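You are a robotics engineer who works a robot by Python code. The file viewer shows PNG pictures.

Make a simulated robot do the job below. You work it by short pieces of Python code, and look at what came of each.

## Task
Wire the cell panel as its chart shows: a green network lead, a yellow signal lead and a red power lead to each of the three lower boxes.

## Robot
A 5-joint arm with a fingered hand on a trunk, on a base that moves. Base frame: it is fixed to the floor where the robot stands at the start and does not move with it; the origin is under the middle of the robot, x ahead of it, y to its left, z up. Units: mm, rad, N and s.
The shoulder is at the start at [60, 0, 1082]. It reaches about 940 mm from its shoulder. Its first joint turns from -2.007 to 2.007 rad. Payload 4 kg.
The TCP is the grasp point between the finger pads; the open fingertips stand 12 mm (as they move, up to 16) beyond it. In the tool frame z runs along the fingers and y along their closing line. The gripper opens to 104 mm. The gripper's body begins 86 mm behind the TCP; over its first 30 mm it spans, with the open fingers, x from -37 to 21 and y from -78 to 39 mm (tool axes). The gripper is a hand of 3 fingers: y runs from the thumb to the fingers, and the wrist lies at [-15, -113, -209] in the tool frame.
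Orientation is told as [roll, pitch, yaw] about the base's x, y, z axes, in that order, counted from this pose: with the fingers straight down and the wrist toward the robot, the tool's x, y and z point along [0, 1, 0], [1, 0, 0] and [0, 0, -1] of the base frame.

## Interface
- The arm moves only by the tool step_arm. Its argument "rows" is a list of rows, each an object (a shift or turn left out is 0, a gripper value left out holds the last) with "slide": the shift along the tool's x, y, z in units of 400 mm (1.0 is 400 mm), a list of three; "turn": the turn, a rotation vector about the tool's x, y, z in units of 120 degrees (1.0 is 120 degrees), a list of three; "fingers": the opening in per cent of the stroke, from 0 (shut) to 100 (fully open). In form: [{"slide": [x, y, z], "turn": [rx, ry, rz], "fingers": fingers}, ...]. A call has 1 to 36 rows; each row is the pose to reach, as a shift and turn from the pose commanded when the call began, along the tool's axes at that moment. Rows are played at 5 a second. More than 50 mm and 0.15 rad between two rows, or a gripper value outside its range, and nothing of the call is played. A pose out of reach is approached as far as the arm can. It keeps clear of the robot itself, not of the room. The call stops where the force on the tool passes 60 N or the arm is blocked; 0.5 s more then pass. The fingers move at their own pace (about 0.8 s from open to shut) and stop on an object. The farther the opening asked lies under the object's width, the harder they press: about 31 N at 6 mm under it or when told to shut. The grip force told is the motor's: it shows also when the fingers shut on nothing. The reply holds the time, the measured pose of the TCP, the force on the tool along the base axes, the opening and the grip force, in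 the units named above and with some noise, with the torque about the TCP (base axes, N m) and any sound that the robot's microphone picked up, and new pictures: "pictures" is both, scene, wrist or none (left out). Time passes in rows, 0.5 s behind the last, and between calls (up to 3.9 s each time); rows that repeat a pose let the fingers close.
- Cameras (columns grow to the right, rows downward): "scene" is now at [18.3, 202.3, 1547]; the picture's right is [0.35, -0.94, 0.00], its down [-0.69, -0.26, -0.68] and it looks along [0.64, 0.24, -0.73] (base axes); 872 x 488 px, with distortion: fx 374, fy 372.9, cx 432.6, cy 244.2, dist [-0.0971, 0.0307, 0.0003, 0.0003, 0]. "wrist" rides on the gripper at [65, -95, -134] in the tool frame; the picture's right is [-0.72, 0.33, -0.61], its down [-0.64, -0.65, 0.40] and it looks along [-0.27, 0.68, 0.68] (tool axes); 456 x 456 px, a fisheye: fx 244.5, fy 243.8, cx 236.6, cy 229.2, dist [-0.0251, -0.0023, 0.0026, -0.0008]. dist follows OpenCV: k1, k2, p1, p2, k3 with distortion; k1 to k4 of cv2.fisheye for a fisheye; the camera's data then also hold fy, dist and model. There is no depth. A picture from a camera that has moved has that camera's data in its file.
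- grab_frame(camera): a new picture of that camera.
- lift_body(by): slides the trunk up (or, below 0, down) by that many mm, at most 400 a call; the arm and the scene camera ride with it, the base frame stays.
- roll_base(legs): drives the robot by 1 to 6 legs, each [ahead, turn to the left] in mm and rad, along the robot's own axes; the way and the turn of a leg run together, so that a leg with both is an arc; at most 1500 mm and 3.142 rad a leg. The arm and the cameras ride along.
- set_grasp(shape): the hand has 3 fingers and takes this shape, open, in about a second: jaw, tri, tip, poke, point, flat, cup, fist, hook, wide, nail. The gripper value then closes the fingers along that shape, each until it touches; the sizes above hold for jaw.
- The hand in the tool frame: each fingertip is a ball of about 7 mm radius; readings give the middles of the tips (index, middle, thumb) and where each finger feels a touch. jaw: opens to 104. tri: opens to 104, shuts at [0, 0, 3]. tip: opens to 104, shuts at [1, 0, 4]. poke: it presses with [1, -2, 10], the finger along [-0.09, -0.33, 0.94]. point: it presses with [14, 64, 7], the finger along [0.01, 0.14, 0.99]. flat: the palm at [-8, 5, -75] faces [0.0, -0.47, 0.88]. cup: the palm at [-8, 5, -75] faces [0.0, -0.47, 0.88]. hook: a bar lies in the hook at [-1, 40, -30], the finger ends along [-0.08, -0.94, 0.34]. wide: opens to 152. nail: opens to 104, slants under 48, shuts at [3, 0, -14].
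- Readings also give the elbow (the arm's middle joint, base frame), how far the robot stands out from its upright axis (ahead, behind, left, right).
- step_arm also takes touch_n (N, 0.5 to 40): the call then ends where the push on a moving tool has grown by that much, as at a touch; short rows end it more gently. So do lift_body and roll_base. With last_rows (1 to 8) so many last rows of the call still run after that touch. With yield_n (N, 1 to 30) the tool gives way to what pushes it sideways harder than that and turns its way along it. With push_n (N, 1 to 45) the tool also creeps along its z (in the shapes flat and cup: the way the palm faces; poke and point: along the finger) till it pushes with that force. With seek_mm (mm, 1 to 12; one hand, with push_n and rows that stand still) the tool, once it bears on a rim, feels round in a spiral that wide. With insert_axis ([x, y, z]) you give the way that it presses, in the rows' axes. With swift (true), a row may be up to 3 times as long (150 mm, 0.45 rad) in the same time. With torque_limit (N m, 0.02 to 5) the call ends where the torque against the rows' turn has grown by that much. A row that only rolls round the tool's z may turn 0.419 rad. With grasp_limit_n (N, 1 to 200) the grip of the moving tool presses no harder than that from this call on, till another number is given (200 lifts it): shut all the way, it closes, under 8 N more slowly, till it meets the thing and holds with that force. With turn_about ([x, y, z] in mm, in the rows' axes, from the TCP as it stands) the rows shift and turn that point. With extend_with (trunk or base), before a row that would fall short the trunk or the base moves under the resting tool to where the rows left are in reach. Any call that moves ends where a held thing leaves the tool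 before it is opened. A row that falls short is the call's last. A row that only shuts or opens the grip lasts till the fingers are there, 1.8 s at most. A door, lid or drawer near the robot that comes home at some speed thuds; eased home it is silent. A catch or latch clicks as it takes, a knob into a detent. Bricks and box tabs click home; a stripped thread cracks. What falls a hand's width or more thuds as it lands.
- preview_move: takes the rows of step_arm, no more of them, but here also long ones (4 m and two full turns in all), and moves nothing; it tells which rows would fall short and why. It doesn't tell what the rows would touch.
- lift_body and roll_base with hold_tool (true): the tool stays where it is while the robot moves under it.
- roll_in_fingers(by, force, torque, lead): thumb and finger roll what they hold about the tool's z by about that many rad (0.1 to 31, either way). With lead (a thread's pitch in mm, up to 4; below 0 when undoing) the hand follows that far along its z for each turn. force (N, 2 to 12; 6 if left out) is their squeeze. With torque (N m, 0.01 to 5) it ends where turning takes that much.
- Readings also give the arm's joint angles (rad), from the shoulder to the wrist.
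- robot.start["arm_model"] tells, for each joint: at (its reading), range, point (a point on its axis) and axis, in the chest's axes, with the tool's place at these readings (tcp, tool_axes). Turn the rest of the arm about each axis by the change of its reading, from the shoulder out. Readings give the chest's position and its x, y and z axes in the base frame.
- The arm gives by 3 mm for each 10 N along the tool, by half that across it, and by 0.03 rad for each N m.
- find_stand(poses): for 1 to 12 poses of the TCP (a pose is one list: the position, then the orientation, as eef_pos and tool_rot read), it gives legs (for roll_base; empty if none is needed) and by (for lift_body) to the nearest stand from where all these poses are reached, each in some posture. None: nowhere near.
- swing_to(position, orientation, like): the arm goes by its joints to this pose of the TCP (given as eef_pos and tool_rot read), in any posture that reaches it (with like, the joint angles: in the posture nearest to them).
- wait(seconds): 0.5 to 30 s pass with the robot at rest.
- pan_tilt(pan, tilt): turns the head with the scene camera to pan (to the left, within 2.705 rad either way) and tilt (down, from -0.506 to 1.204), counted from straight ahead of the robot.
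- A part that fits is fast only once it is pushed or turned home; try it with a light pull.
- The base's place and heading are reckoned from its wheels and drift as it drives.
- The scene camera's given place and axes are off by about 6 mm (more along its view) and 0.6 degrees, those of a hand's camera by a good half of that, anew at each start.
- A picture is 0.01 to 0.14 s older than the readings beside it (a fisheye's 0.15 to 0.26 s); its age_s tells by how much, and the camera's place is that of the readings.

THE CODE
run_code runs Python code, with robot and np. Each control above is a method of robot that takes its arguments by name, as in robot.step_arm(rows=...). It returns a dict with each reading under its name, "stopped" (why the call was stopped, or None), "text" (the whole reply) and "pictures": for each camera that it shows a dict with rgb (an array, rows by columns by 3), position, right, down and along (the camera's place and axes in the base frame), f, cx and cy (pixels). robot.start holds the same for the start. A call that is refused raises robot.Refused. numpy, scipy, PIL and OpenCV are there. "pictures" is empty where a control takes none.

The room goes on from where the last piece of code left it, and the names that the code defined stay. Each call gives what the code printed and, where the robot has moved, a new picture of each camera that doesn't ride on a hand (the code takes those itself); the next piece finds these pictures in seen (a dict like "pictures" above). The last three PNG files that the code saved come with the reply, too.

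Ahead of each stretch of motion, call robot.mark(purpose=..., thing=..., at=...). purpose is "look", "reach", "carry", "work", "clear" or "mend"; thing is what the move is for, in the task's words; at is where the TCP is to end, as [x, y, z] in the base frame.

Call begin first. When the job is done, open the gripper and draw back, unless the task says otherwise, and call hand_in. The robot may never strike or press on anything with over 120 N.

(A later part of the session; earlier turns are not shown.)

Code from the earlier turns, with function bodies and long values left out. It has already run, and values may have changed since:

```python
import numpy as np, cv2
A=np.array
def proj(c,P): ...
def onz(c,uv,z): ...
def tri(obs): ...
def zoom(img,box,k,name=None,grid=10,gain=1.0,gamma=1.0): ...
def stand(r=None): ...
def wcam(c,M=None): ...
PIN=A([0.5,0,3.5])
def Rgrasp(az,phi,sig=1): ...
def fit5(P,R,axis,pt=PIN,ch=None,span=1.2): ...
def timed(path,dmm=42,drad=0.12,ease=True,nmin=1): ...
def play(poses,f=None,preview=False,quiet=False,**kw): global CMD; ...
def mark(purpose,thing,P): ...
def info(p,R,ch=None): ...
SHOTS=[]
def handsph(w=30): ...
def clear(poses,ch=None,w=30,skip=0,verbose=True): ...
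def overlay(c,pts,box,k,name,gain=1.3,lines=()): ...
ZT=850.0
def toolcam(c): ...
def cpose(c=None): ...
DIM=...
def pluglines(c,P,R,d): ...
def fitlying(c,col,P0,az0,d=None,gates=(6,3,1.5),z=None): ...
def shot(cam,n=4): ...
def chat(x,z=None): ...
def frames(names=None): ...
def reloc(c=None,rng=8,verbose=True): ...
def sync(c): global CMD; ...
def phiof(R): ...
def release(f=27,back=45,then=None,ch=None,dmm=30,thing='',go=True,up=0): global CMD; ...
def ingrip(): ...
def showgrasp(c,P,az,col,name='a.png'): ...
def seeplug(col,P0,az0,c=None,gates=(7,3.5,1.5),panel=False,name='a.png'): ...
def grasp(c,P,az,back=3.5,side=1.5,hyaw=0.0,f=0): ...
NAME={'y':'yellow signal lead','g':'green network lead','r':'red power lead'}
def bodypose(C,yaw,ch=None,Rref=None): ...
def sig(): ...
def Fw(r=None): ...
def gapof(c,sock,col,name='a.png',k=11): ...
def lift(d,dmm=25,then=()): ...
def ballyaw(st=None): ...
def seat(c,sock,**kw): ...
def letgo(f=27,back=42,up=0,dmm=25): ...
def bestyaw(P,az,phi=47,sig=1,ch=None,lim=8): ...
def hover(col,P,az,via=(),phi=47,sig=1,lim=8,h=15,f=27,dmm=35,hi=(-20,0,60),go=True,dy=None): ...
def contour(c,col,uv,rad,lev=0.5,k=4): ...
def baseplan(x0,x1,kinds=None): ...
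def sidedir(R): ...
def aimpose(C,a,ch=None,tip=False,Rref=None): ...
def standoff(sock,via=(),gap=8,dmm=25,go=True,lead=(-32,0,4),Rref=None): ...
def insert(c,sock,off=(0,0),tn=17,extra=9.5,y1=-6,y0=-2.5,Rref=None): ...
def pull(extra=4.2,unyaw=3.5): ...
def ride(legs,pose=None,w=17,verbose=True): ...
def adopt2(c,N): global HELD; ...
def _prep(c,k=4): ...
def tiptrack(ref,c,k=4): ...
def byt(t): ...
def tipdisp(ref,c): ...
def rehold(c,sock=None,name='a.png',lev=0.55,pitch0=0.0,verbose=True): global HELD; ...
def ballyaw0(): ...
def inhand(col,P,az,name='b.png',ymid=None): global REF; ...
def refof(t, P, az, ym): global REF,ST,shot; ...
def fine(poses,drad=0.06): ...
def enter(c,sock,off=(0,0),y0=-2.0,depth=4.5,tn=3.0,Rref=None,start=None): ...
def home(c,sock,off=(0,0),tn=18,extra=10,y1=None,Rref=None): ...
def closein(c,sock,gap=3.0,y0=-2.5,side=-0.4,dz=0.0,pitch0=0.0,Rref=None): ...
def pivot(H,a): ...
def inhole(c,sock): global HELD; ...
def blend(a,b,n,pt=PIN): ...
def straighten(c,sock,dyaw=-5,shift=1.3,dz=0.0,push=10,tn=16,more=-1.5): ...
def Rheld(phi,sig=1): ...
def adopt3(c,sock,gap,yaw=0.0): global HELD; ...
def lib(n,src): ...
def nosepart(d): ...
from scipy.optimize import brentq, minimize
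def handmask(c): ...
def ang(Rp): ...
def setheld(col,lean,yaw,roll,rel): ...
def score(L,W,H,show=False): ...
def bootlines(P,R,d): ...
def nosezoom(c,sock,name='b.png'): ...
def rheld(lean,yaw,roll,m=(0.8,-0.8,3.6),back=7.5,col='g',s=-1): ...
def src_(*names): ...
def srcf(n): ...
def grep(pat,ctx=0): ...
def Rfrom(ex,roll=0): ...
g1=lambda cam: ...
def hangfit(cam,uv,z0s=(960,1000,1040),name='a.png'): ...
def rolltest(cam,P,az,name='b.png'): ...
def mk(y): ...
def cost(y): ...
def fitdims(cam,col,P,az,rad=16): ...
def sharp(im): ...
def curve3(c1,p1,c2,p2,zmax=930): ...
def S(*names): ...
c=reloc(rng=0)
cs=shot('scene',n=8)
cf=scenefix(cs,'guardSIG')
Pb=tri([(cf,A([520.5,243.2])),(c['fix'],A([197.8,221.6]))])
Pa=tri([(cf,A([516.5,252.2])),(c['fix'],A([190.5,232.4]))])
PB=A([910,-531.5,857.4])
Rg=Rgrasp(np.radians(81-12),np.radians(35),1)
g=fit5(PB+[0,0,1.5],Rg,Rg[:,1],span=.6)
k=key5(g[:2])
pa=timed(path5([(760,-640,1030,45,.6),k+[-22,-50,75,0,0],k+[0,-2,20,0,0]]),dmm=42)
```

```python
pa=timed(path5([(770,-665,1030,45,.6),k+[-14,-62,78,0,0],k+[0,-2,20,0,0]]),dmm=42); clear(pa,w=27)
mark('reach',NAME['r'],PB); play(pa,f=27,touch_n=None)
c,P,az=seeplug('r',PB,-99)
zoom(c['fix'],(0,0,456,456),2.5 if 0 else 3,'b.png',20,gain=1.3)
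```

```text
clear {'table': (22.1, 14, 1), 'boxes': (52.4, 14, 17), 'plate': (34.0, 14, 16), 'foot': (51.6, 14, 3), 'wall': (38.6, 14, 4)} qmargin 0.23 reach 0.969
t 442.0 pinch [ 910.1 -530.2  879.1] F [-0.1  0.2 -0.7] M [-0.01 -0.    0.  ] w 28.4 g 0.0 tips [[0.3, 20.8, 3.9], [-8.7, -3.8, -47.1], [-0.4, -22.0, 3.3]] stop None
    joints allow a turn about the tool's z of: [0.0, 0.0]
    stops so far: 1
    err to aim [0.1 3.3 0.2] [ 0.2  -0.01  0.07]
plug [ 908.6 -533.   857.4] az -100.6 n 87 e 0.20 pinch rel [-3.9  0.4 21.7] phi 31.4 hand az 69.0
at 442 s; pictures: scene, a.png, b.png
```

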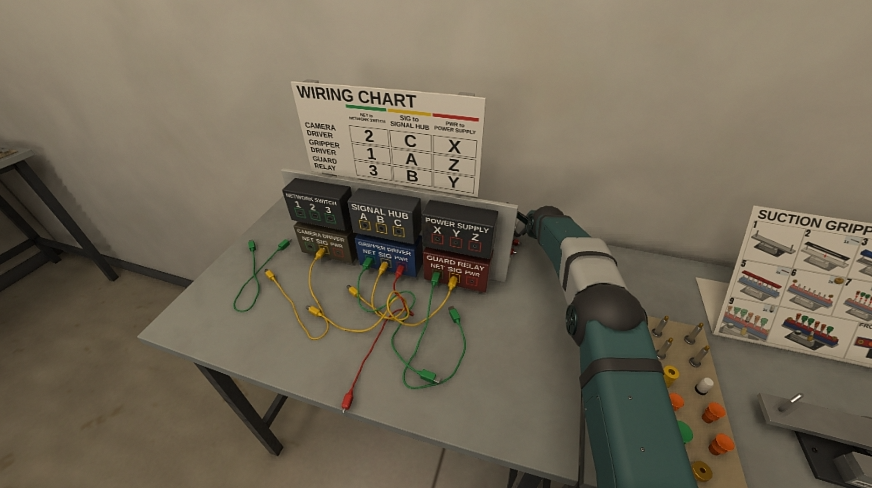

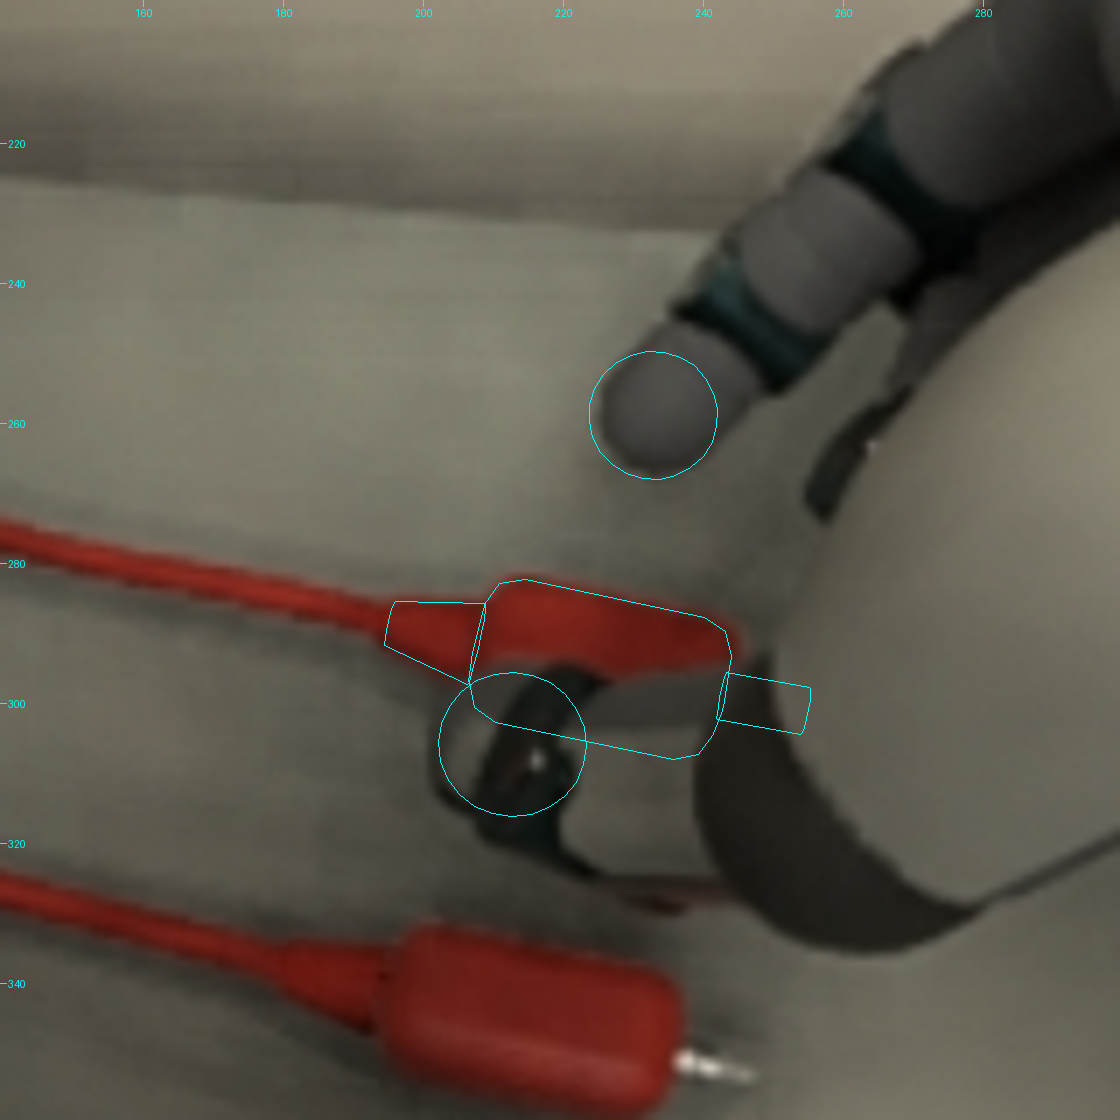

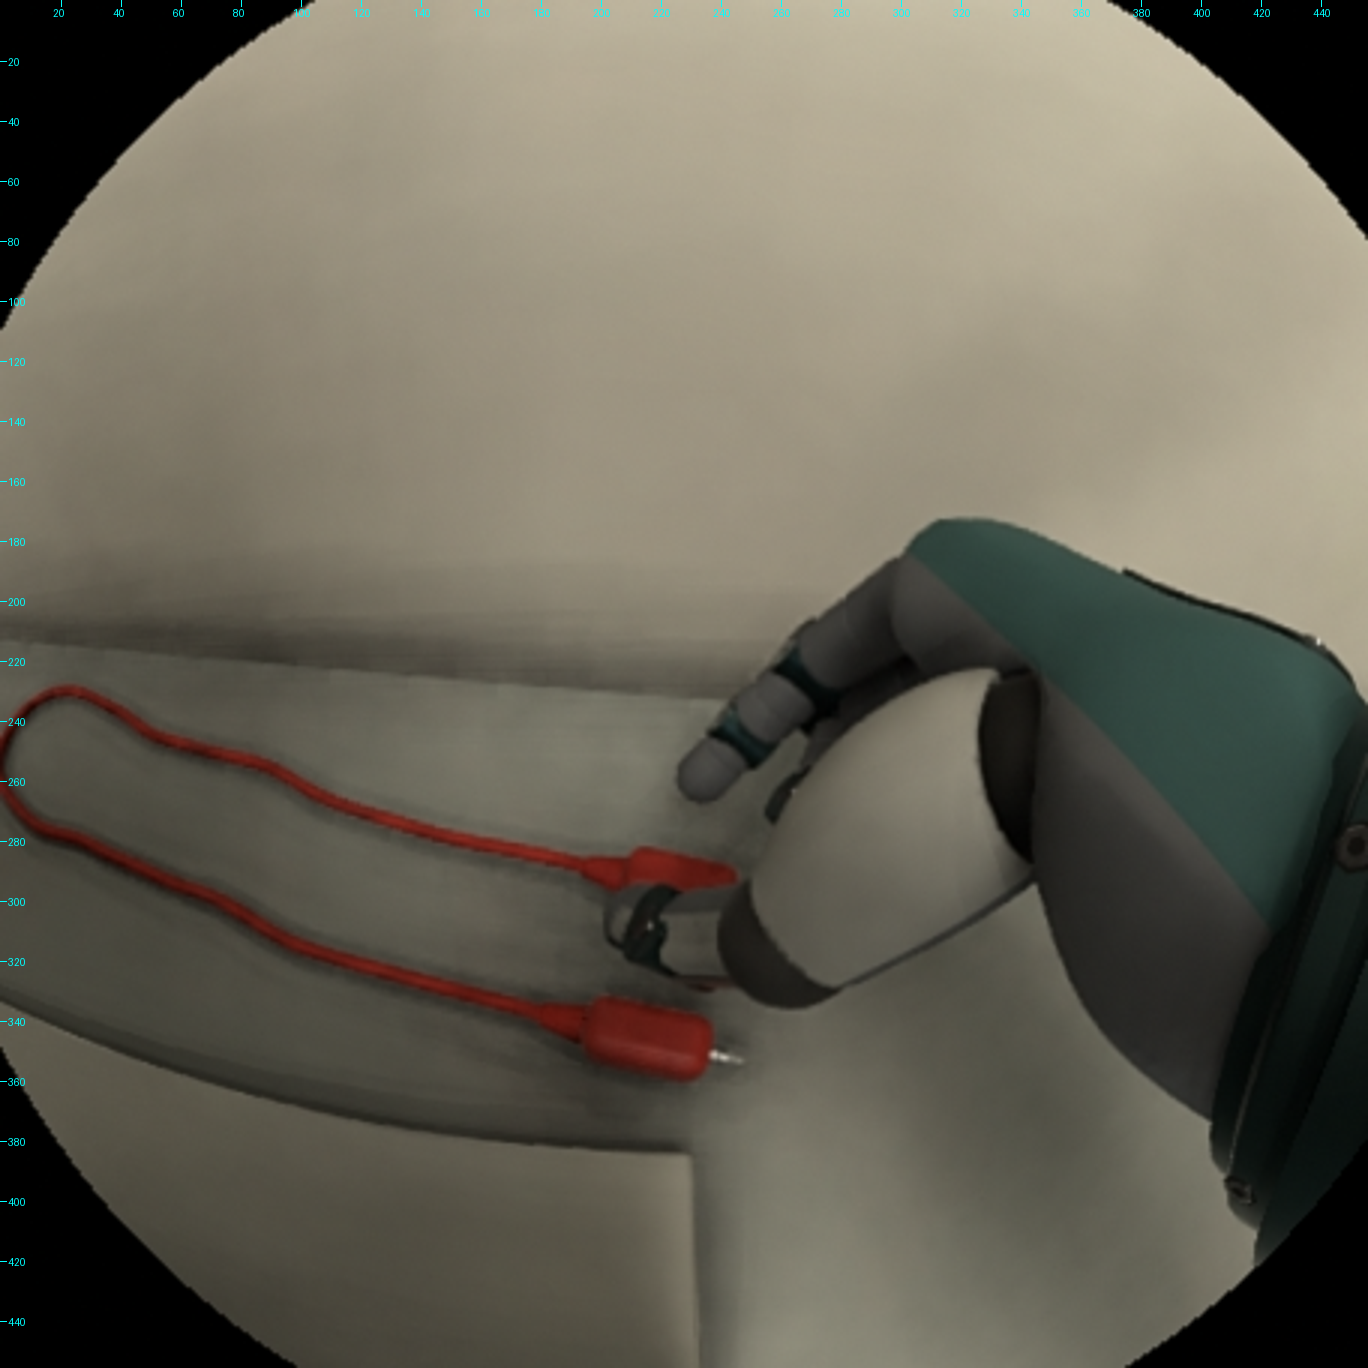

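```python
ok=descend(c,P,az,back=1.5,side=0.3); print(ok)
if ok:
    shut(lim=18,up=0.2); c=shot('wrist'); c['fix']=wcam(c); c['tool']=cpose(c)
    Q2,Rq2=fit3([c['fix']],'r',P,np.degrees(az)-8,0,rolls=(0,))
    p,R=c['tool']; print('pinch rel',(Rq2.T@(p+R@PIN-Q2)).round(1))
```

```text
lean -> 31.2
t 444.6 pinch [ 909.5 -534.9  859.9] F [-0.3 -0.2  1.2] M [ 0.02  0.01 -0.02] w 28.7 g 0.0 tips [[0.3, 20.8, 3.9], [-8.7, -3.8, -47.1], [-0.4, -22.0, 3.3]] stop stopped in row 10: the force on the tool changed by as much as was asked; the commanded pose now lies on the row's line, as far along as the tool got
    touch: [-, -, [-5.3, -24.6, 11.7]]
    joints allow a turn about the tool's z of: [0.0, 0.0]
    stops so far: 1
    stopped in row 10: the force on the tool changed by as much as was asked; the commanded pose now lies on the row's line, as far along as the tool got
    err to aim [ 0.9 -3.5  7.6] [ 0.04 -0.09 -0.2 ]
True
t 446.8 pinch [ 909.4 -534.5  859.7] F [-0.4  0.   0.8] M [ 0.01 -0.03  0.01] w 11.9 g 8.5 tips [[-0.1, 11.2, 5.1], [-8.2, -3.3, -58.4], [0.6, -13.8, 2.5]] stop None
    touch: [[-0.2, 8.7, 4.0], -, [1.3, -9.3, 2.9]]
    joints allow a turn about the tool's z of: [0.0, 0.0]
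    stops so far: 1
    err to aim [-0.1  0.3 -0.4] [0. 0. 0.]
roll0 0 score -21.7 [ 908.4 -535.5  858.4] [-99.6  -5.2  -0.7] [98] [0.04]
pinch rel [-2.   0.4  0.6]
at 447 s; pictures: scene, a.png
```

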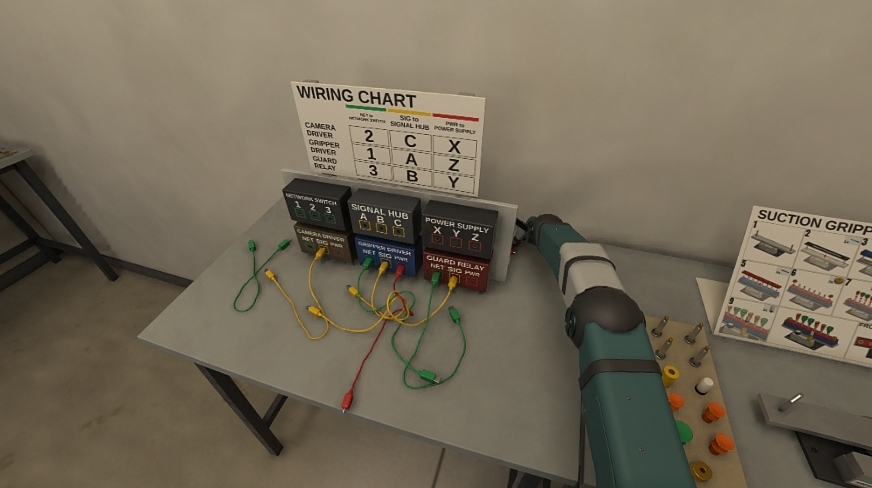

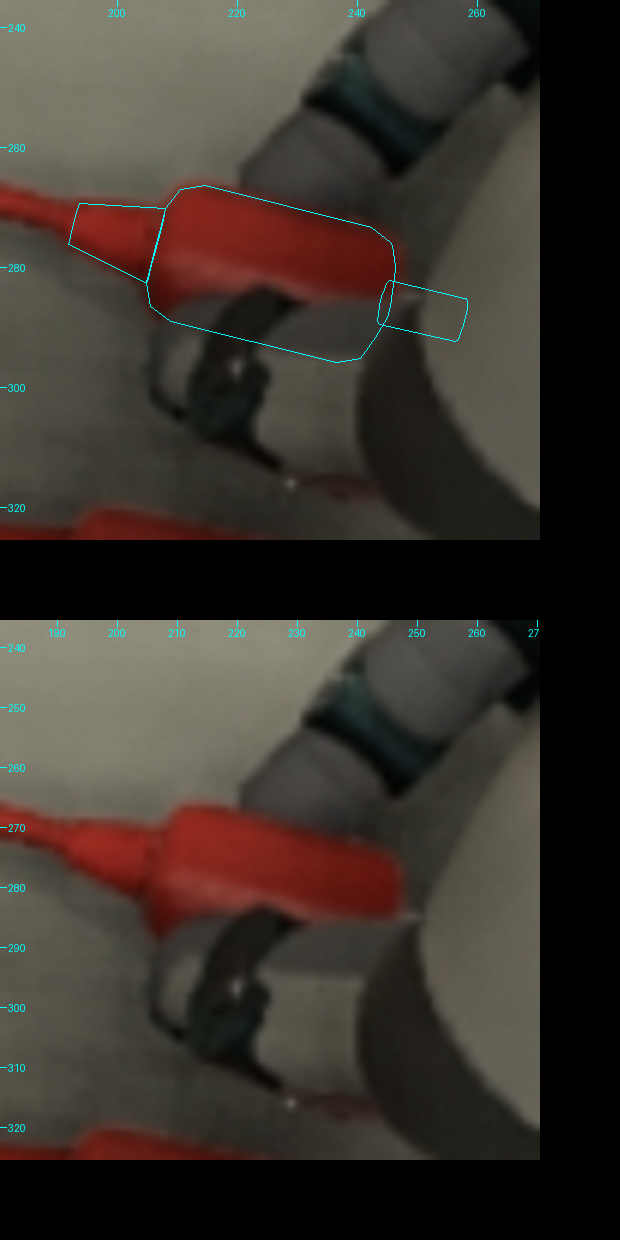

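```python
p,R=c['tool']; HELD=dict(col='r',P=R.T@(Q2-p),R=R.T@Rq2); print(heldinfo(),plugdir(R))
def lowparts(g,w=17):
    C,Rr=handsph(w); z=(g[0]+C@g[1].T)[:,2]-Rr; Qw=g[0]+g[1]@HELD['P']; Rw=g[1]@HELD['R']
    return Qw[2]-z.min(),int(z.argmin()),Qw[2]-ZT-lowest(Qw,Rw,DIM['r'])
for Pd in ((500,-685,870),):
  for be in (80,90,100,110,120):
    f=lambda q:(plugdir(pose5(Pd,be,q)[1])[0]-5+180)%360-180
    q=brentq(f,-2.6,-.4); g=pose5(Pd,be,q); print(be,'q5 %.2f'%q,plugdir(g[1]),np.round(lowparts(g),1),np.round(lowparts(g,24),1),info(*g))
k0=key5(); print(k0.round(2))
keys=[k0+[-1,-8,14,0,0],(900,-610,935,40,.72),(850,-715,1120,30,.55),(765,-725,1325,20,.45),(620,-660,1340,25,.3),(450,-590,1290,40,0)]
pa=timed(path5(keys),dmm=40); clear(pa,w=17); print(len(pa),[plugdir(R_).tolist() for _,R_ in pa[::5]])
```

```text
lean -25.9 yaw -11.4 roll -1.9 pinch rel [-2.   0.4  0.6] [ -99.6   -5.2 -100.4]
80 q5 -0.98 [  5.   22.8 -37.7] [15.1  0.  11.7] [16.9  0.  11.7] q [-0.26  0.39  2.14  0.44 -0.98] err 0.000 reach 0.571 margin 0.42
90 q5 -0.97 [  5.   12.9 -39.4] [16.2  0.  10.4] [18.4  0.  10.4] q [-0.26  0.48  1.99  0.67 -0.97] err 0.000 reach 0.631 margin 0.57
100 q5 -0.96 [  5.    3.  -41.1] [17.1  0.   8.9] [19.5  0.   8.9] q [-0.26  0.59  1.84  0.89 -0.96] err 0.000 reach 0.688 margin 0.73
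110 q5 -0.96 [  5.   -6.9 -42.7] [17.8  8.   9.5] [20.2  0.   9.5] q [-0.26  0.7   1.68  1.11 -0.96] err 0.000 reach 0.743 margin 0.88
120 q5 -0.97 [  5.  -16.7 -44.2] [22.7  8.  11. ] [22.7  8.  11. ] q [-0.26  0.83  1.52  1.31 -0.97] err 0.000 reach 0.794 margin 0.69
[ 909.52 -534.85  860.13   42.99    0.79]
clear {'table': (15.4, 0, 1), 'boxes': (54.2, 0, 17), 'plate': (33.3, 1, 17), 'foot': (52.1, 0, 3), 'wall': (44.9, 0, 4)} qmargin -0.15 reach 0.964
25 [[-100.2, -5.3, -101.0], [-102.7, -1.7, -94.7], [-102.6, 1.7, -83.8], [-99.5, 6.1, -73.9], [-80.1, 18.8, -62.3]]
at 447 s; pictures: none, as the robot has not moved
```

```python
for k_ in [(765,-725,1325,20,.45),(620,-660,1330,15,.3),(520,-610,1290,15,0),(480,-590,1270,10,0),(450,-590,1250,15,0),(420,-590,1150,35,-.2),(400,-600,1080,55,-.4),(380,-620,1000,75,-.6),(380,-660,930,90,-.8),(420,-690,890,95,-.9)]:
    g=pose5(k_[:3],k_[3],k_[4]); print(k_,info(*g),plugdir(g[1]))
```

```text
(765, -725, 1325, 20, 0.45) q [-0.02  0.17  1.44  0.31  0.45] err -0.000 reach 0.817 margin 0.48 [-101.5    3.8  -75.6]
(620, -660, 1330, 15, 0.3) q [-0.15 -0.26  1.92  0.17  0.3 ] err -0.000 reach 0.657 margin 0.06 [-92.   10.9 -59.5]
(520, -610, 1290, 15, 0) q [-0.32 -0.51  2.2   0.14 -0.  ] err -0.000 reach 0.546 margin -0.19 [-78.7  27.3 -43.6]
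(480, -590, 1270, 10, 0) q [-0.4  -0.62  2.38 -0.01 -0.  ] err -0.000 reach 0.469 margin -0.31 [-76.9  26.6 -36.2]
(450, -590, 1250, 15, 0) q [-0.43 -0.69  2.42  0.11 -0.  ] err -0.000 reach 0.453 margin -0.38 [-72.6  27.3 -37.5]
(420, -590, 1150, 35, -0.2) q [-0.48 -0.6   2.45  0.33 -0.2 ] err -0.000 reach 0.438 margin -0.29 [-51.6  37.2 -40.4]
(400, -600, 1080, 55, -0.4) q [-0.51 -0.42  2.4   0.55 -0.4 ] err -0.000 reach 0.462 margin -0.10 [-25.4  36.8 -41.3]
(380, -620, 1000, 75, -0.6) q [-0.51 -0.16  2.37  0.67 -0.6 ] err 0.000 reach 0.474 margin 0.15 [ -4.2  25.6 -40.3]
(380, -660, 930, 90, -0.8) q [-0.42  0.11  2.32  0.71 -0.8 ] err 0.000 reach 0.494 margin 0.24 [  4.7  12.9 -39.7]
(420, -690, 890, 95, -0.9) q [-0.29  0.33  2.19  0.71 -0.9 ] err 0.000 reach 0.551 margin 0.38 [  3.6   8.  -42. ]
at 447 s; pictures: none, as the robot has not moved
```

```python
keys=[k0+[-1,-8,14,0,0],(900,-610,935,40,.72),(840,-715,1110,32,.55),(740,-725,1300,30,.4),(600,-665,1310,50,.1),(455,-590,1255,72,-.35)]
pa=timed(path5(keys),dmm=40); clear(pa,w=17); print(len(pa))
for p_,R_ in pa[::3]: print((p_+R_@PIN).round(),info(p_,R_),plugdir(R_))
play(pa,preview=True)
```

```text
clear {'table': (15.0, 0, 1), 'boxes': (54.2, 0, 17), 'plate': (33.3, 1, 17), 'foot': (51.8, 0, 3), 'wall': (44.9, 0, 4)} qmargin 0.23 reach 0.964
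28
[ 909. -541.  872.] q [-0.23  1.24  0.75  0.33  0.79] err -0.000 reach 0.964 margin 0.71 [-100.2   -5.3 -101. ]
[ 898. -617.  943.] q [-0.14  0.99  1.05  0.22  0.71] err -0.000 reach 0.914 margin 1.02 [-101.9   -3.4  -98.3]
[ 871. -685. 1032.] q [-0.06  0.73  1.3   0.15  0.62] err -0.000 reach 0.857 margin 1.04 [-103.1   -1.   -93.7]
[ 831. -717. 1133.] q [-0.03  0.49  1.42  0.21  0.53] err -0.000 reach 0.824 margin 0.81 [-102.6    2.3  -89. ]
[ 790. -723. 1240.] q [-0.02  0.31  1.38  0.4   0.47] err -0.000 reach 0.834 margin 0.63 [-101.2    4.8  -85.8]
[ 707. -717. 1304.] q [-0.04  0.09  1.46  0.59  0.34] err -0.000 reach 0.812 margin 0.41 [-96.1  11.7 -81.6]
[ 624. -677. 1310.] q [-0.13  0.02  1.41  0.95  0.16] err 0.000 reach 0.826 margin 0.33 [-80.3  20.4 -79.5]
[ 552. -642. 1303.] q [-0.24 -0.03  1.41  1.19 -0.03] err 0.000 reach 0.826 margin 0.28 [-60.4  25.3 -72.5]
[ 492. -610. 1277.] q [-0.36 -0.07  1.49  1.31 -0.22] err 0.000 reach 0.804 margin 0.25 [-38.6  26.4 -62.3]
[ 455. -590. 1255.] q [-0.46 -0.08  1.55  1.36 -0.35] err 0.000 reach 0.785 margin 0.23 [-23.3  25.2 -53.8]
28 rows; every row is in reach
at 447 s; pictures: scene
```

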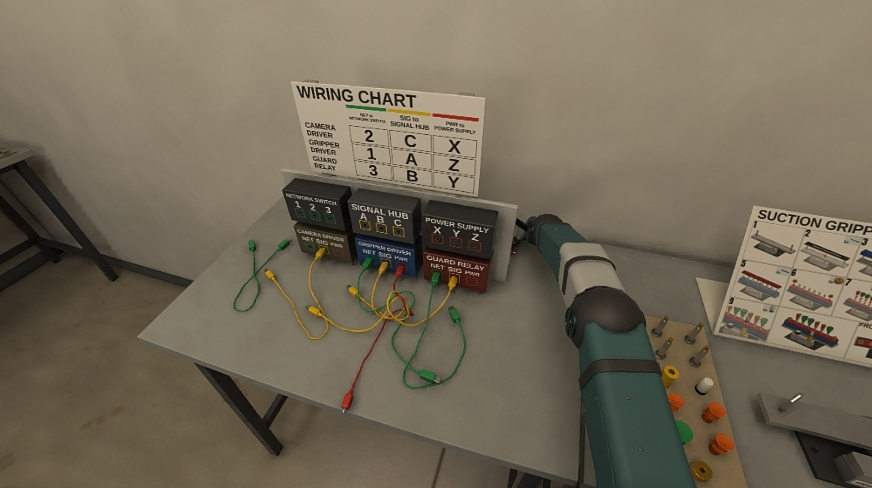

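```python
sync(c); pa=timed(path5(keys[:4]+[(660,-695,1312,43,.22)]),dmm=40)
mark('carry',NAME['r'],A([500,-685,868.])); play(pa)
cs=shot('scene',n=4); w_=wcam(cs); zoom(w_,(380,60,700,420),3,'a.png',20,gain=1.4)
c=shot('wrist'); c['fix']=wcam(c); c['tool']=cpose(c); zoom(c['fix'],(0,0,456,456),2,'b.png',20,gain=1.3)
```

```text
t 450.9 pinch [ 660.8 -694.8 1314.3] F [-0.6 -0.7 -0.9] M [ 0.02 -0.02 -0.03] w 12.2 g 8.6 tips [[1.1, 12.0, 3.2], [-7.8, -1.8, -59.7], [0.6, -13.8, 2.5]] stop None
    touch: [[0.6, 8.0, 3.2], -, [0.7, -8.0, 3.4]]
    joints allow a turn about the tool's z of: [0.0, 0.0]
    stops so far: 1
    err to aim [0.8 0.2 2.3] [-0.02  0.02 -0.01]
at 453 s; pictures: scene, a.png, b.png
```

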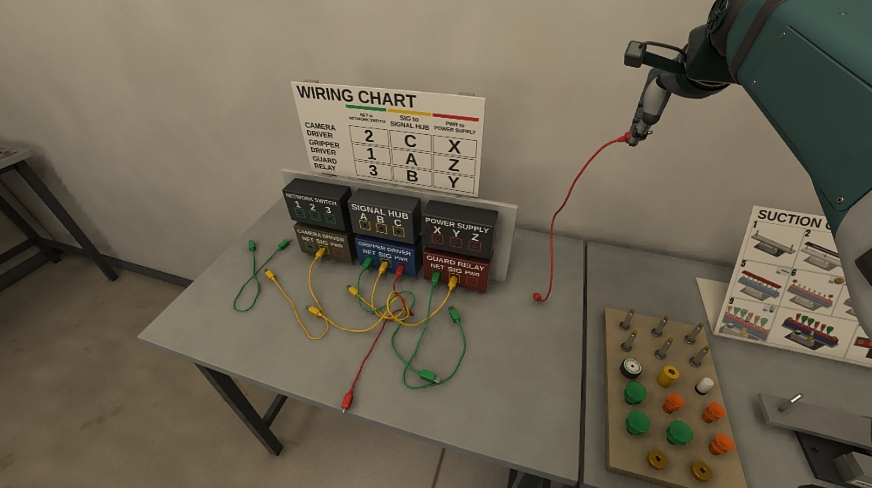

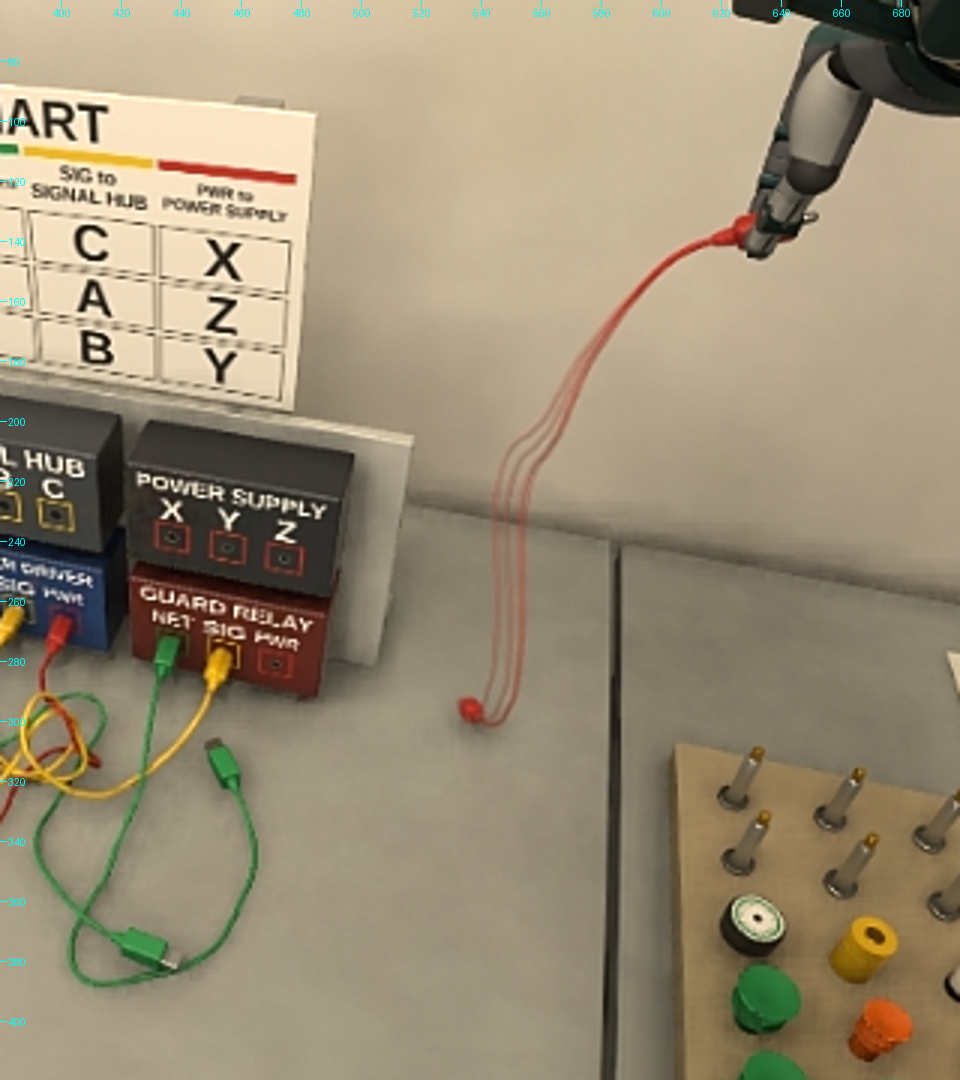

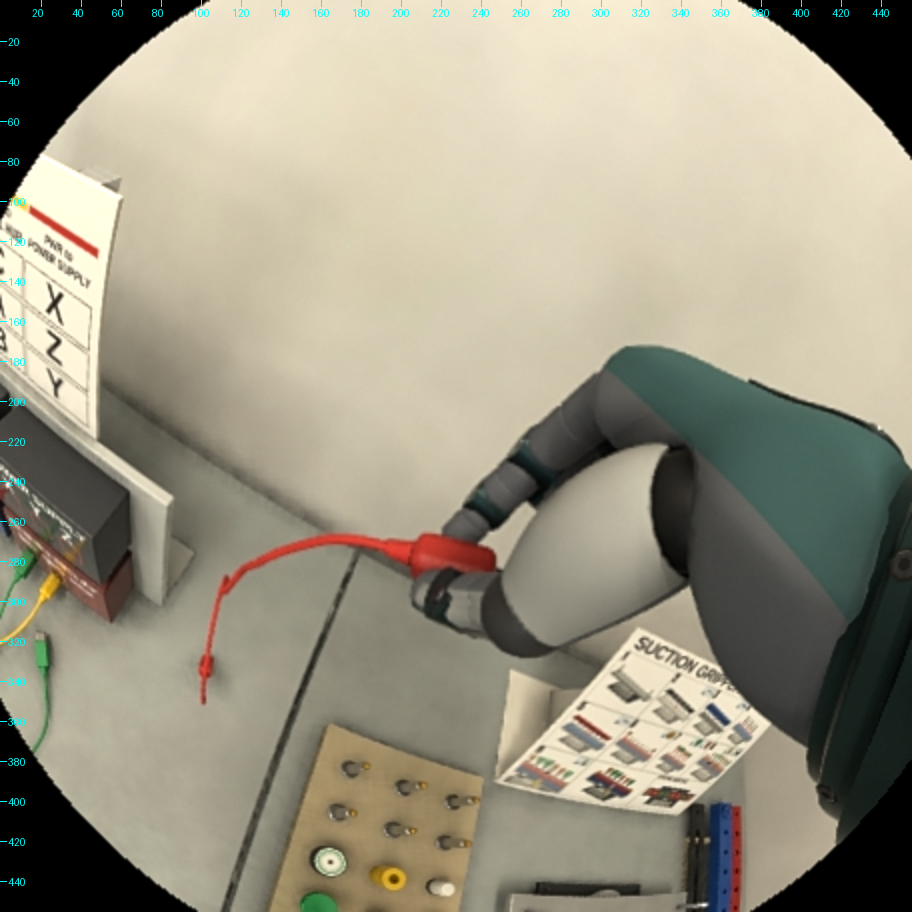

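```python
print(tri([(w_,A([537.,297])),(c['fix'],A([102.5,332.5]))]))
refitr(c,None,sp=10,sy=3,yaws=(0,))
keys=[(590,-660,1305,52,.08),(535,-622,1190,62,-.25),(468,-603,1090,74,-.5),(440,-640,1020,84,-.68),(465,-686,950,92,-.82),(505,-690,900,95,-.88)]
pa=timed(path5(keys),dmm=34); clear(pa,w=17); print(len(pa))
for p_,R_ in pa[::3]+pa[-1:]: print((p_+R_@PIN).round(),info(p_,R_),plugdir(R_))
```

```text
(array([ 708.361, -618.351,  865.861]), [array([-0.8, -0.4]), array([0.7, 0.7])])
held: lean -27.0 yaw -12.2 roll -1.6 pinch rel [-1.9  0.3  0.4] n 98/144 e 0.17 
clear {'table': (33.4, 19, 0), 'board': (54.2, 19, 1)} qmargin 0.27 reach 0.838
20
[ 650. -690. 1312.] q [-0.1   0.06  1.37  0.91  0.21] err -0.000 reach 0.838 margin 0.38 [-84.1  19.7 -81.4]
[ 580. -654. 1299.] q [-0.2  -0.01  1.42  1.09  0.04] err -0.000 reach 0.823 margin 0.31 [-67.1  24.9 -75.1]
[ 546. -628. 1216.] q [-0.28 -0.04  1.66  1.   -0.19] err -0.000 reach 0.751 margin 0.27 [-47.   29.5 -64.3]
[ 497. -609. 1135.] q [-0.38 -0.05  1.86  0.95 -0.39] err 0.000 reach 0.679 margin 0.27 [-25.6  28.9 -54.1]
[ 450. -616. 1055.] q [-0.43 -0.    2.03  0.92 -0.59] err 0.000 reach 0.616 margin 0.31 [ -6.9  22.6 -45.8]
[ 451. -672.  979.] q [-0.31  0.17  2.07  0.89 -0.77] err 0.000 reach 0.599 margin 0.48 [ -2.1  14.  -46.5]
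[ 497. -690.  908.] q [-0.24  0.45  1.91  0.86 -0.87] err 0.000 reach 0.660 margin 0.65 [  0.1   8.6 -45.6]
[ 505. -690.  900.] q [-0.23  0.49  1.88  0.86 -0.88] err 0.000 reach 0.672 margin 0.68 [  0.3   8.3 -45.5]
at 453 s; pictures: a.png
```

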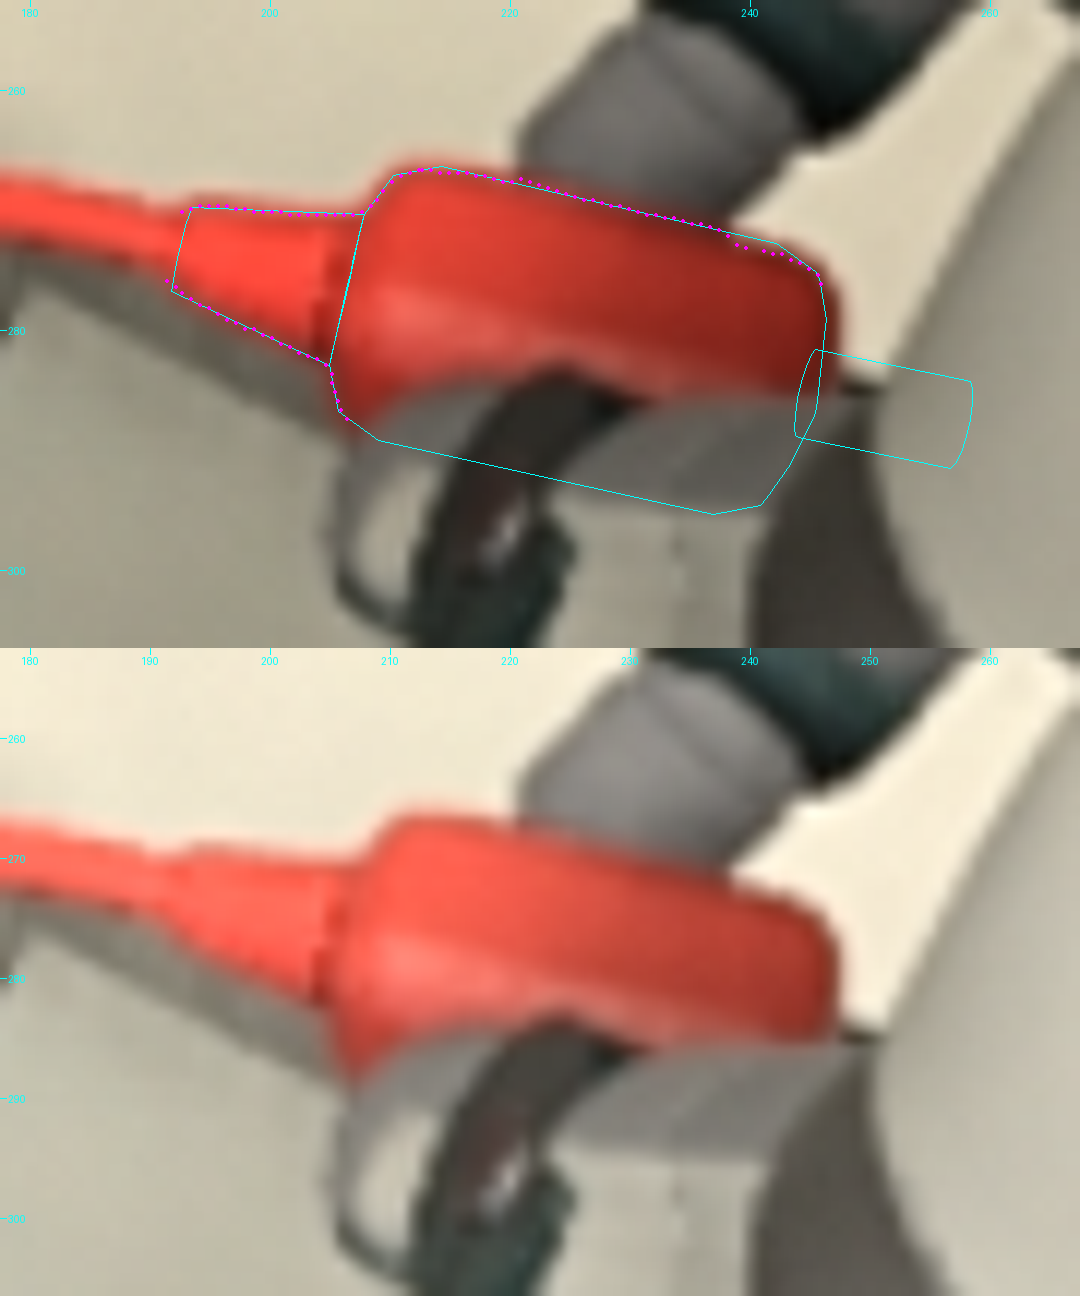

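```python
keys=[(590,-655,1305,52,.08),(535,-615,1190,62,-.25),(468,-596,1090,74,-.5),(440,-630,1020,84,-.68),(465,-674,950,92,-.82),(505,-678,900,95,-.88)]
pa=timed(path5(keys),dmm=34); clear(pa,w=17); play(pa)
cs=shot('scene',n=4); w_=wcam(cs); zoom(w_,(380,200,700,488),3,'a.png',20,gain=1.4)
c=shot('wrist'); c['fix']=wcam(c); c['tool']=cpose(c); zoom(c['fix'],(0,0,456,456),2,'b.png',20,gain=1.3)
```

```text
clear {'table': (33.4, 19, 0)} qmargin 0.27 reach 0.838
t 457.3 pinch [ 503.2 -677.6  900.9] F [-0.3  0.5  0.2] M [-0.01  0.01  0.02] w 12.0 g 8.0 tips [[1.1, 12.0, 3.2], [-7.8, -1.8, -59.7], [1.7, -13.6, 2.5]] stop None
    touch: [[1.3, 8.8, 3.2], -, [1.1, -8.3, 3.7]]
    joints allow a turn about the tool's z of: [0.0, 0.0]
    stops so far: 1
    err to aim [-1.8  0.4  0.9] [ 0.04  0.18 -0.28]
at 458 s; pictures: scene, a.png, b.png
```

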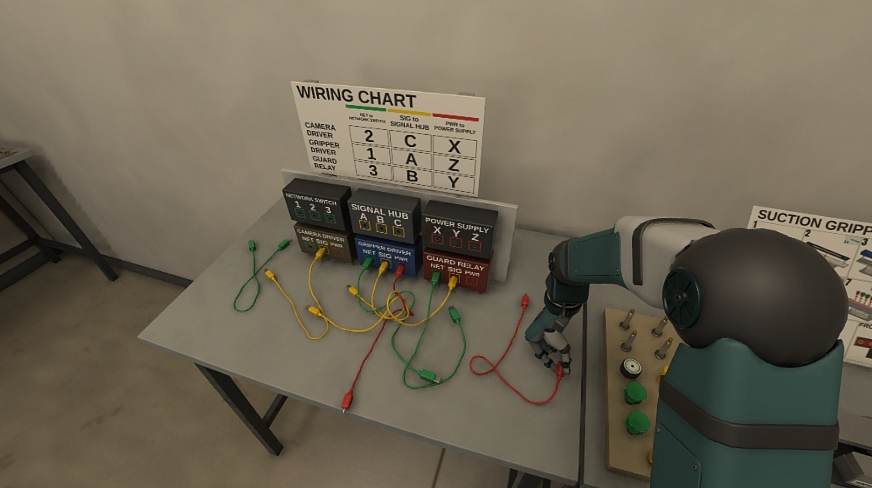

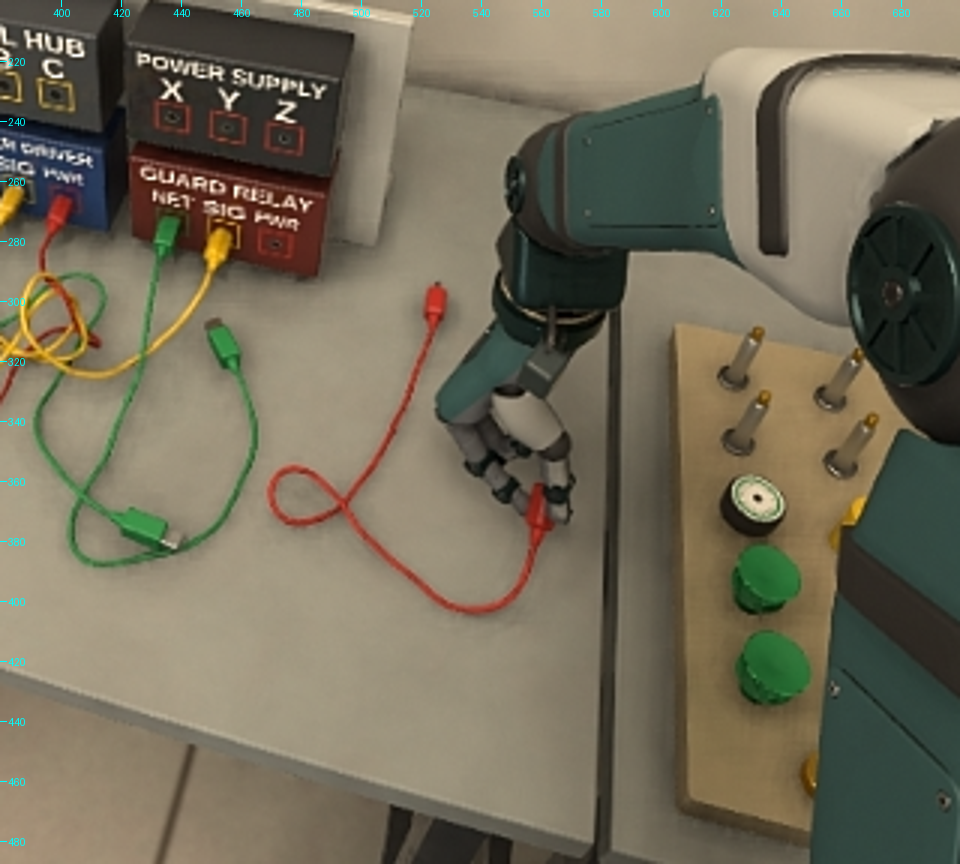

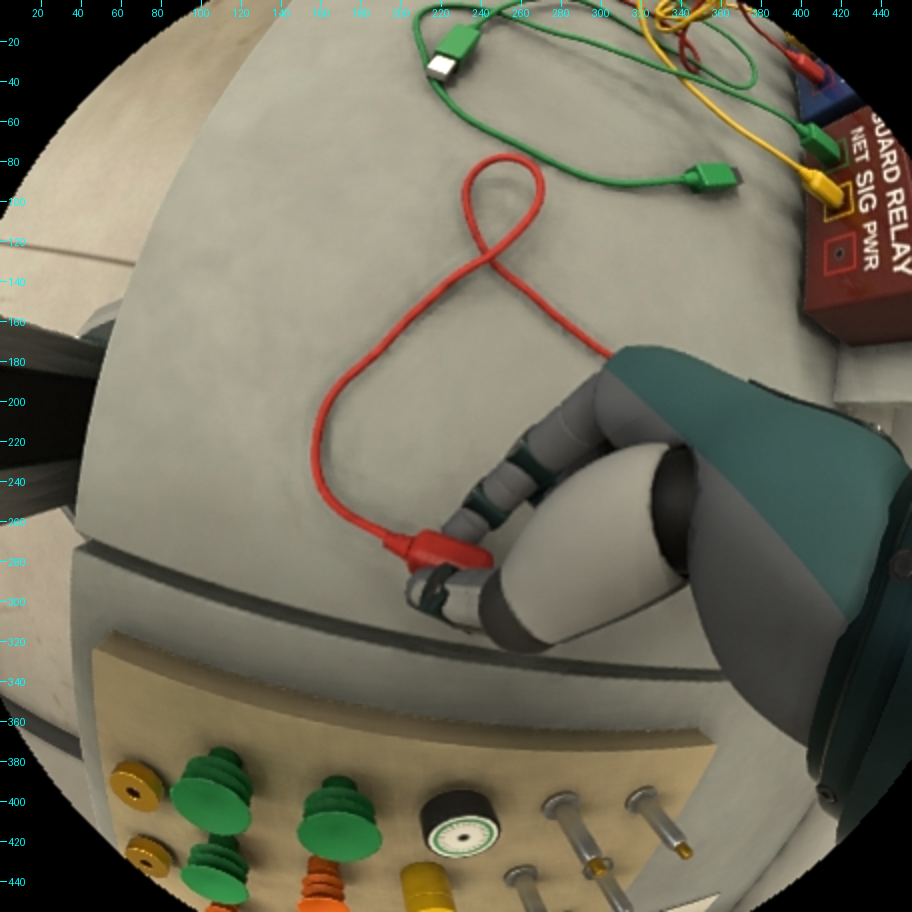

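```python
cf=scenefix(cs,'guardSIG'); P0=onz(cf,A([524.7,300.3]),857.4)
Pa,aza,K,e=fitlying(cf,'r',P0,np.radians(5),gates=(2.5,1.5,1)); print(Pa.round(1),np.degrees(aza),len(K),e)
for v in (-40,-100,-160,-250):
    ch=chat(A([8,v,np.radians(-91)]))
    for P_,a_ in ((Pa,np.degrees(aza)),(A([520,-675,857.4]),0)):
        Rg=Rgrasp(np.radians(a_),np.radians(42),1); g=fit5(P_+[0,0,1.5],Rg,Rg[:,1],ch=ch,span=.6)
        if g is None: print(v,P_.round(),None); continue
        b,qm,rm=clear([g[:2]],ch=ch,w=27,verbose=False); print(v,P_.round(),'phi %.0f'%leanof(g[1],1),'reach %.3f qm %.2f'%(rm,qm),{k:v[0] for k,v in b.items() if v[0]<60})
```

```text
scene shift px [0.4 0.4] score 8.6
[ 695.  -592.4  857.4] 1.7497333909367876 43 0.1496718288068973
-40 [ 695. -592.  857.] phi 64 reach 0.912 qm 1.02 {'table': 0.4}
-40 [ 520. -675.  857.] phi 37 reach 0.854 qm 1.25 {'table': 2.0, 'board': 40.5}
-100 [ 695. -592.  857.] None
-100 [ 520. -675.  857.] phi 42 reach 0.778 qm 0.99 {'table': 1.9, 'board': 40.5}
-160 [ 695. -592.  857.] None
-160 [ 520. -675.  857.] phi 49 reach 0.706 qm 0.78 {'table': 1.9, 'board': 40.5}
-250 [ 695. -592.  857.] None
-250 [ 520. -675.  857.] phi 68 reach 0.614 qm 0.53 {'table': -1.9, 'board': 40.5}
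at 458 s; pictures: none, as the robot has not moved
```

```python
kd=A([528,-672,871.5,97,-.91]); g=pose5(kd[:3],kd[3],kd[4]); print(plugdir(g[1]),np.round(lowparts(g,27),1),(g[0]+g[1]@HELD['P']).round(1))
pa=timed(path5([(520,-675,884,96,-.9),kd]),dmm=14); clear(pa,w=27)
play(pa+pa[-1:],f=[0]*len(pa)+[27],grasp_limit_n=200)
kt=rel5(-0.35,500,1130,48,0.7)
pb=timed(path5([kd+[0,0,18,0,0],kd+[3,4,70,-4,.08],(560,-630,1040,70,-.1),kt]),dmm=40,drad=.133); clear(pb,w=27); print(len(pb))
mark('clear',NAME['r'],pb[-1][0]); play(pb,f=27)
cs=shot('scene',n=6); cf=scenefix(cs,'guardSIG'); zoom(cf,(380,200,700,488),3,'a.png',20,gain=1.4)
```

```text
[  3.8   6.3 -42.2] [20.3  0.   9.4] [ 529.9 -672.4  871.7]
clear {'table': (1.4, 4, 0)} qmargin 0.70 reach 0.716
t 459.9 pinch [ 527. -672.  872.] F [ 1.2 -0.3 -0.3] M [-0.   -0.05 -0.01] w 28.6 g 0.1 tips [[-0.1, 21.5, 3.6], [-9.2, -4.1, -49.7], [0.4, -21.4, 3.1]] stop None
    joints allow a turn about the tool's z of: [0.0, 0.0]
    stops so far: 1
    err to aim [-1.   0.   0.5] [-0.18  0.2  -0.03]
clear {'table': (14.8, 0, 0)} qmargin 0.24 reach 0.717
17
t 463.7 pinch [ 571.  -595.2 1130.6] F [0.4 0.9 0.8] M [-0.01 -0.02 -0.06] w 28.6 g 0.0 tips [[-0.1, 21.5, 3.6], [-9.1, -3.5, -48.1], [0.4, -21.4, 3.1]] stop None
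    joints allow a turn about the tool's z of: [0.0, 0.0]
    stops so far: 1
    err to aim [-1.5 -0.1  0.6] [-0.13  0.18  0.24]
scene shift px [0.4 0.4] score 8.7
at 464 s; pictures: scene, a.png
```

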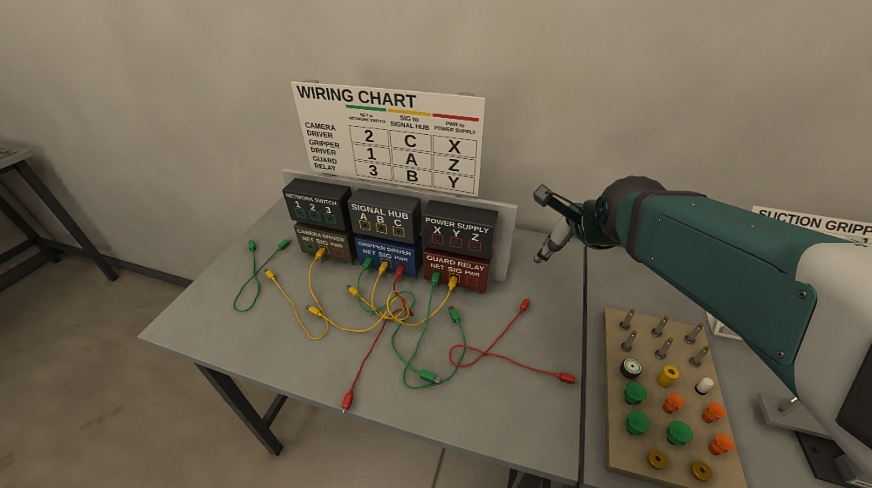

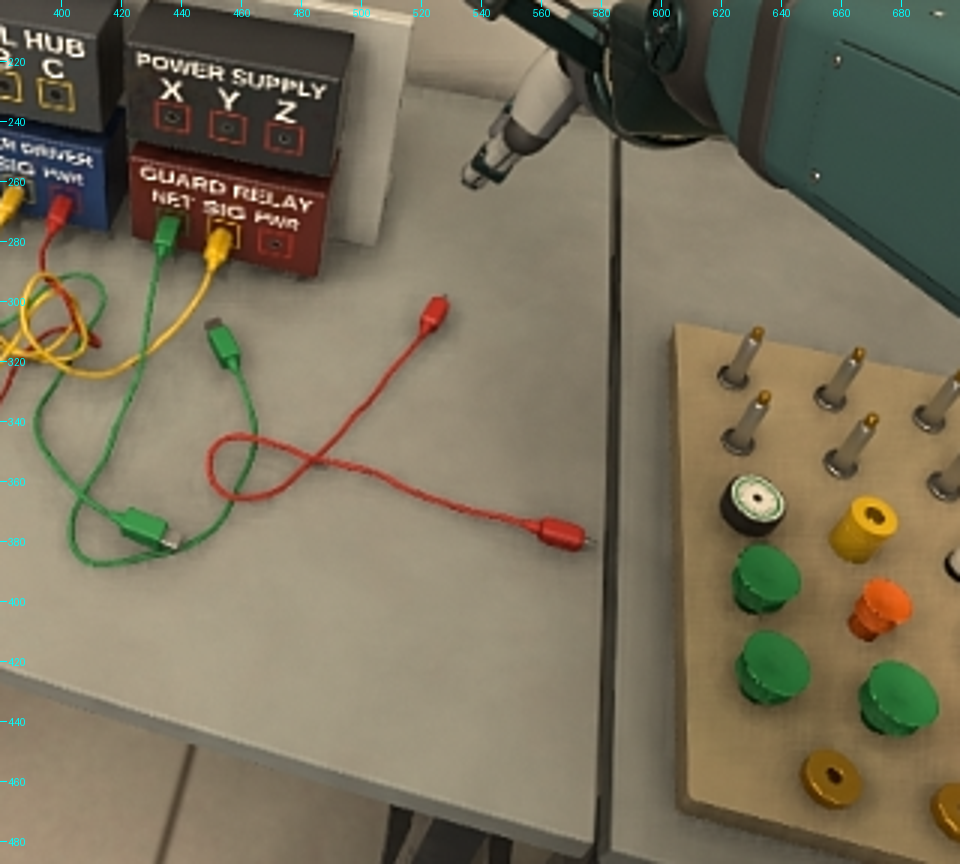

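```python
Pb0=onz(cf,A([567.,378]),857.4); Pa0=onz(cf,A([524.,304.5]),857.4)
Pa,aza,K,e=fitlying(cf,'r',Pa0,np.radians(-20),gates=(2.5,1.5,1)); print(Pa.round(1),np.degrees(aza),len(K),e)
Pb,azb,K,e=fitlying(cf,'r',Pb0,np.radians(-90),gates=(2.5,1.5,1)); print(Pb.round(1),np.degrees(azb),len(K),e)
idx=[]
for i,s in enumerate(SHOTS):
    if s['model']=='fisheye' and 'st' in s:
        p,R=cpose(s)
        if R[2,0]<-0.35 and p[0]>640 and s['st']['grip_width']<18: idx.append(i)
print(len(SHOTS),idx)
s=SHOTS[idx[min(2,len(idx)-1)]]; tc=toolcam(s); L=[]
for ph in (35,50):
    H=fakeheld('r',ph,sig=-1,back=2,h=7.4); L+=pluglines(tc,H['P'],H['R'],DIM['r'])
overlay(tc,[],(150,190,320,340),7,'a.png',lines=L,gain=1.5)
s=SHOTS[-3] if SHOTS[-3]['model']=='fisheye' else SHOTS[-2]; tc=toolcam(s); overlay(tc,[],(150,190,320,340),7,'b.png',lines=L,gain=1.5)
```

```text
[ 684.2 -592.8  857.4] -15.246513777487971 43 0.13851865317926074
[ 514.4 -700.5  857.4] -93.20381443089637 61 0.13197389448264407
182 [83, 84, 86, 87, 88, 89, 90, 91, 92, 93, 94, 96]
at 464 s; pictures: a.png, b.png
```

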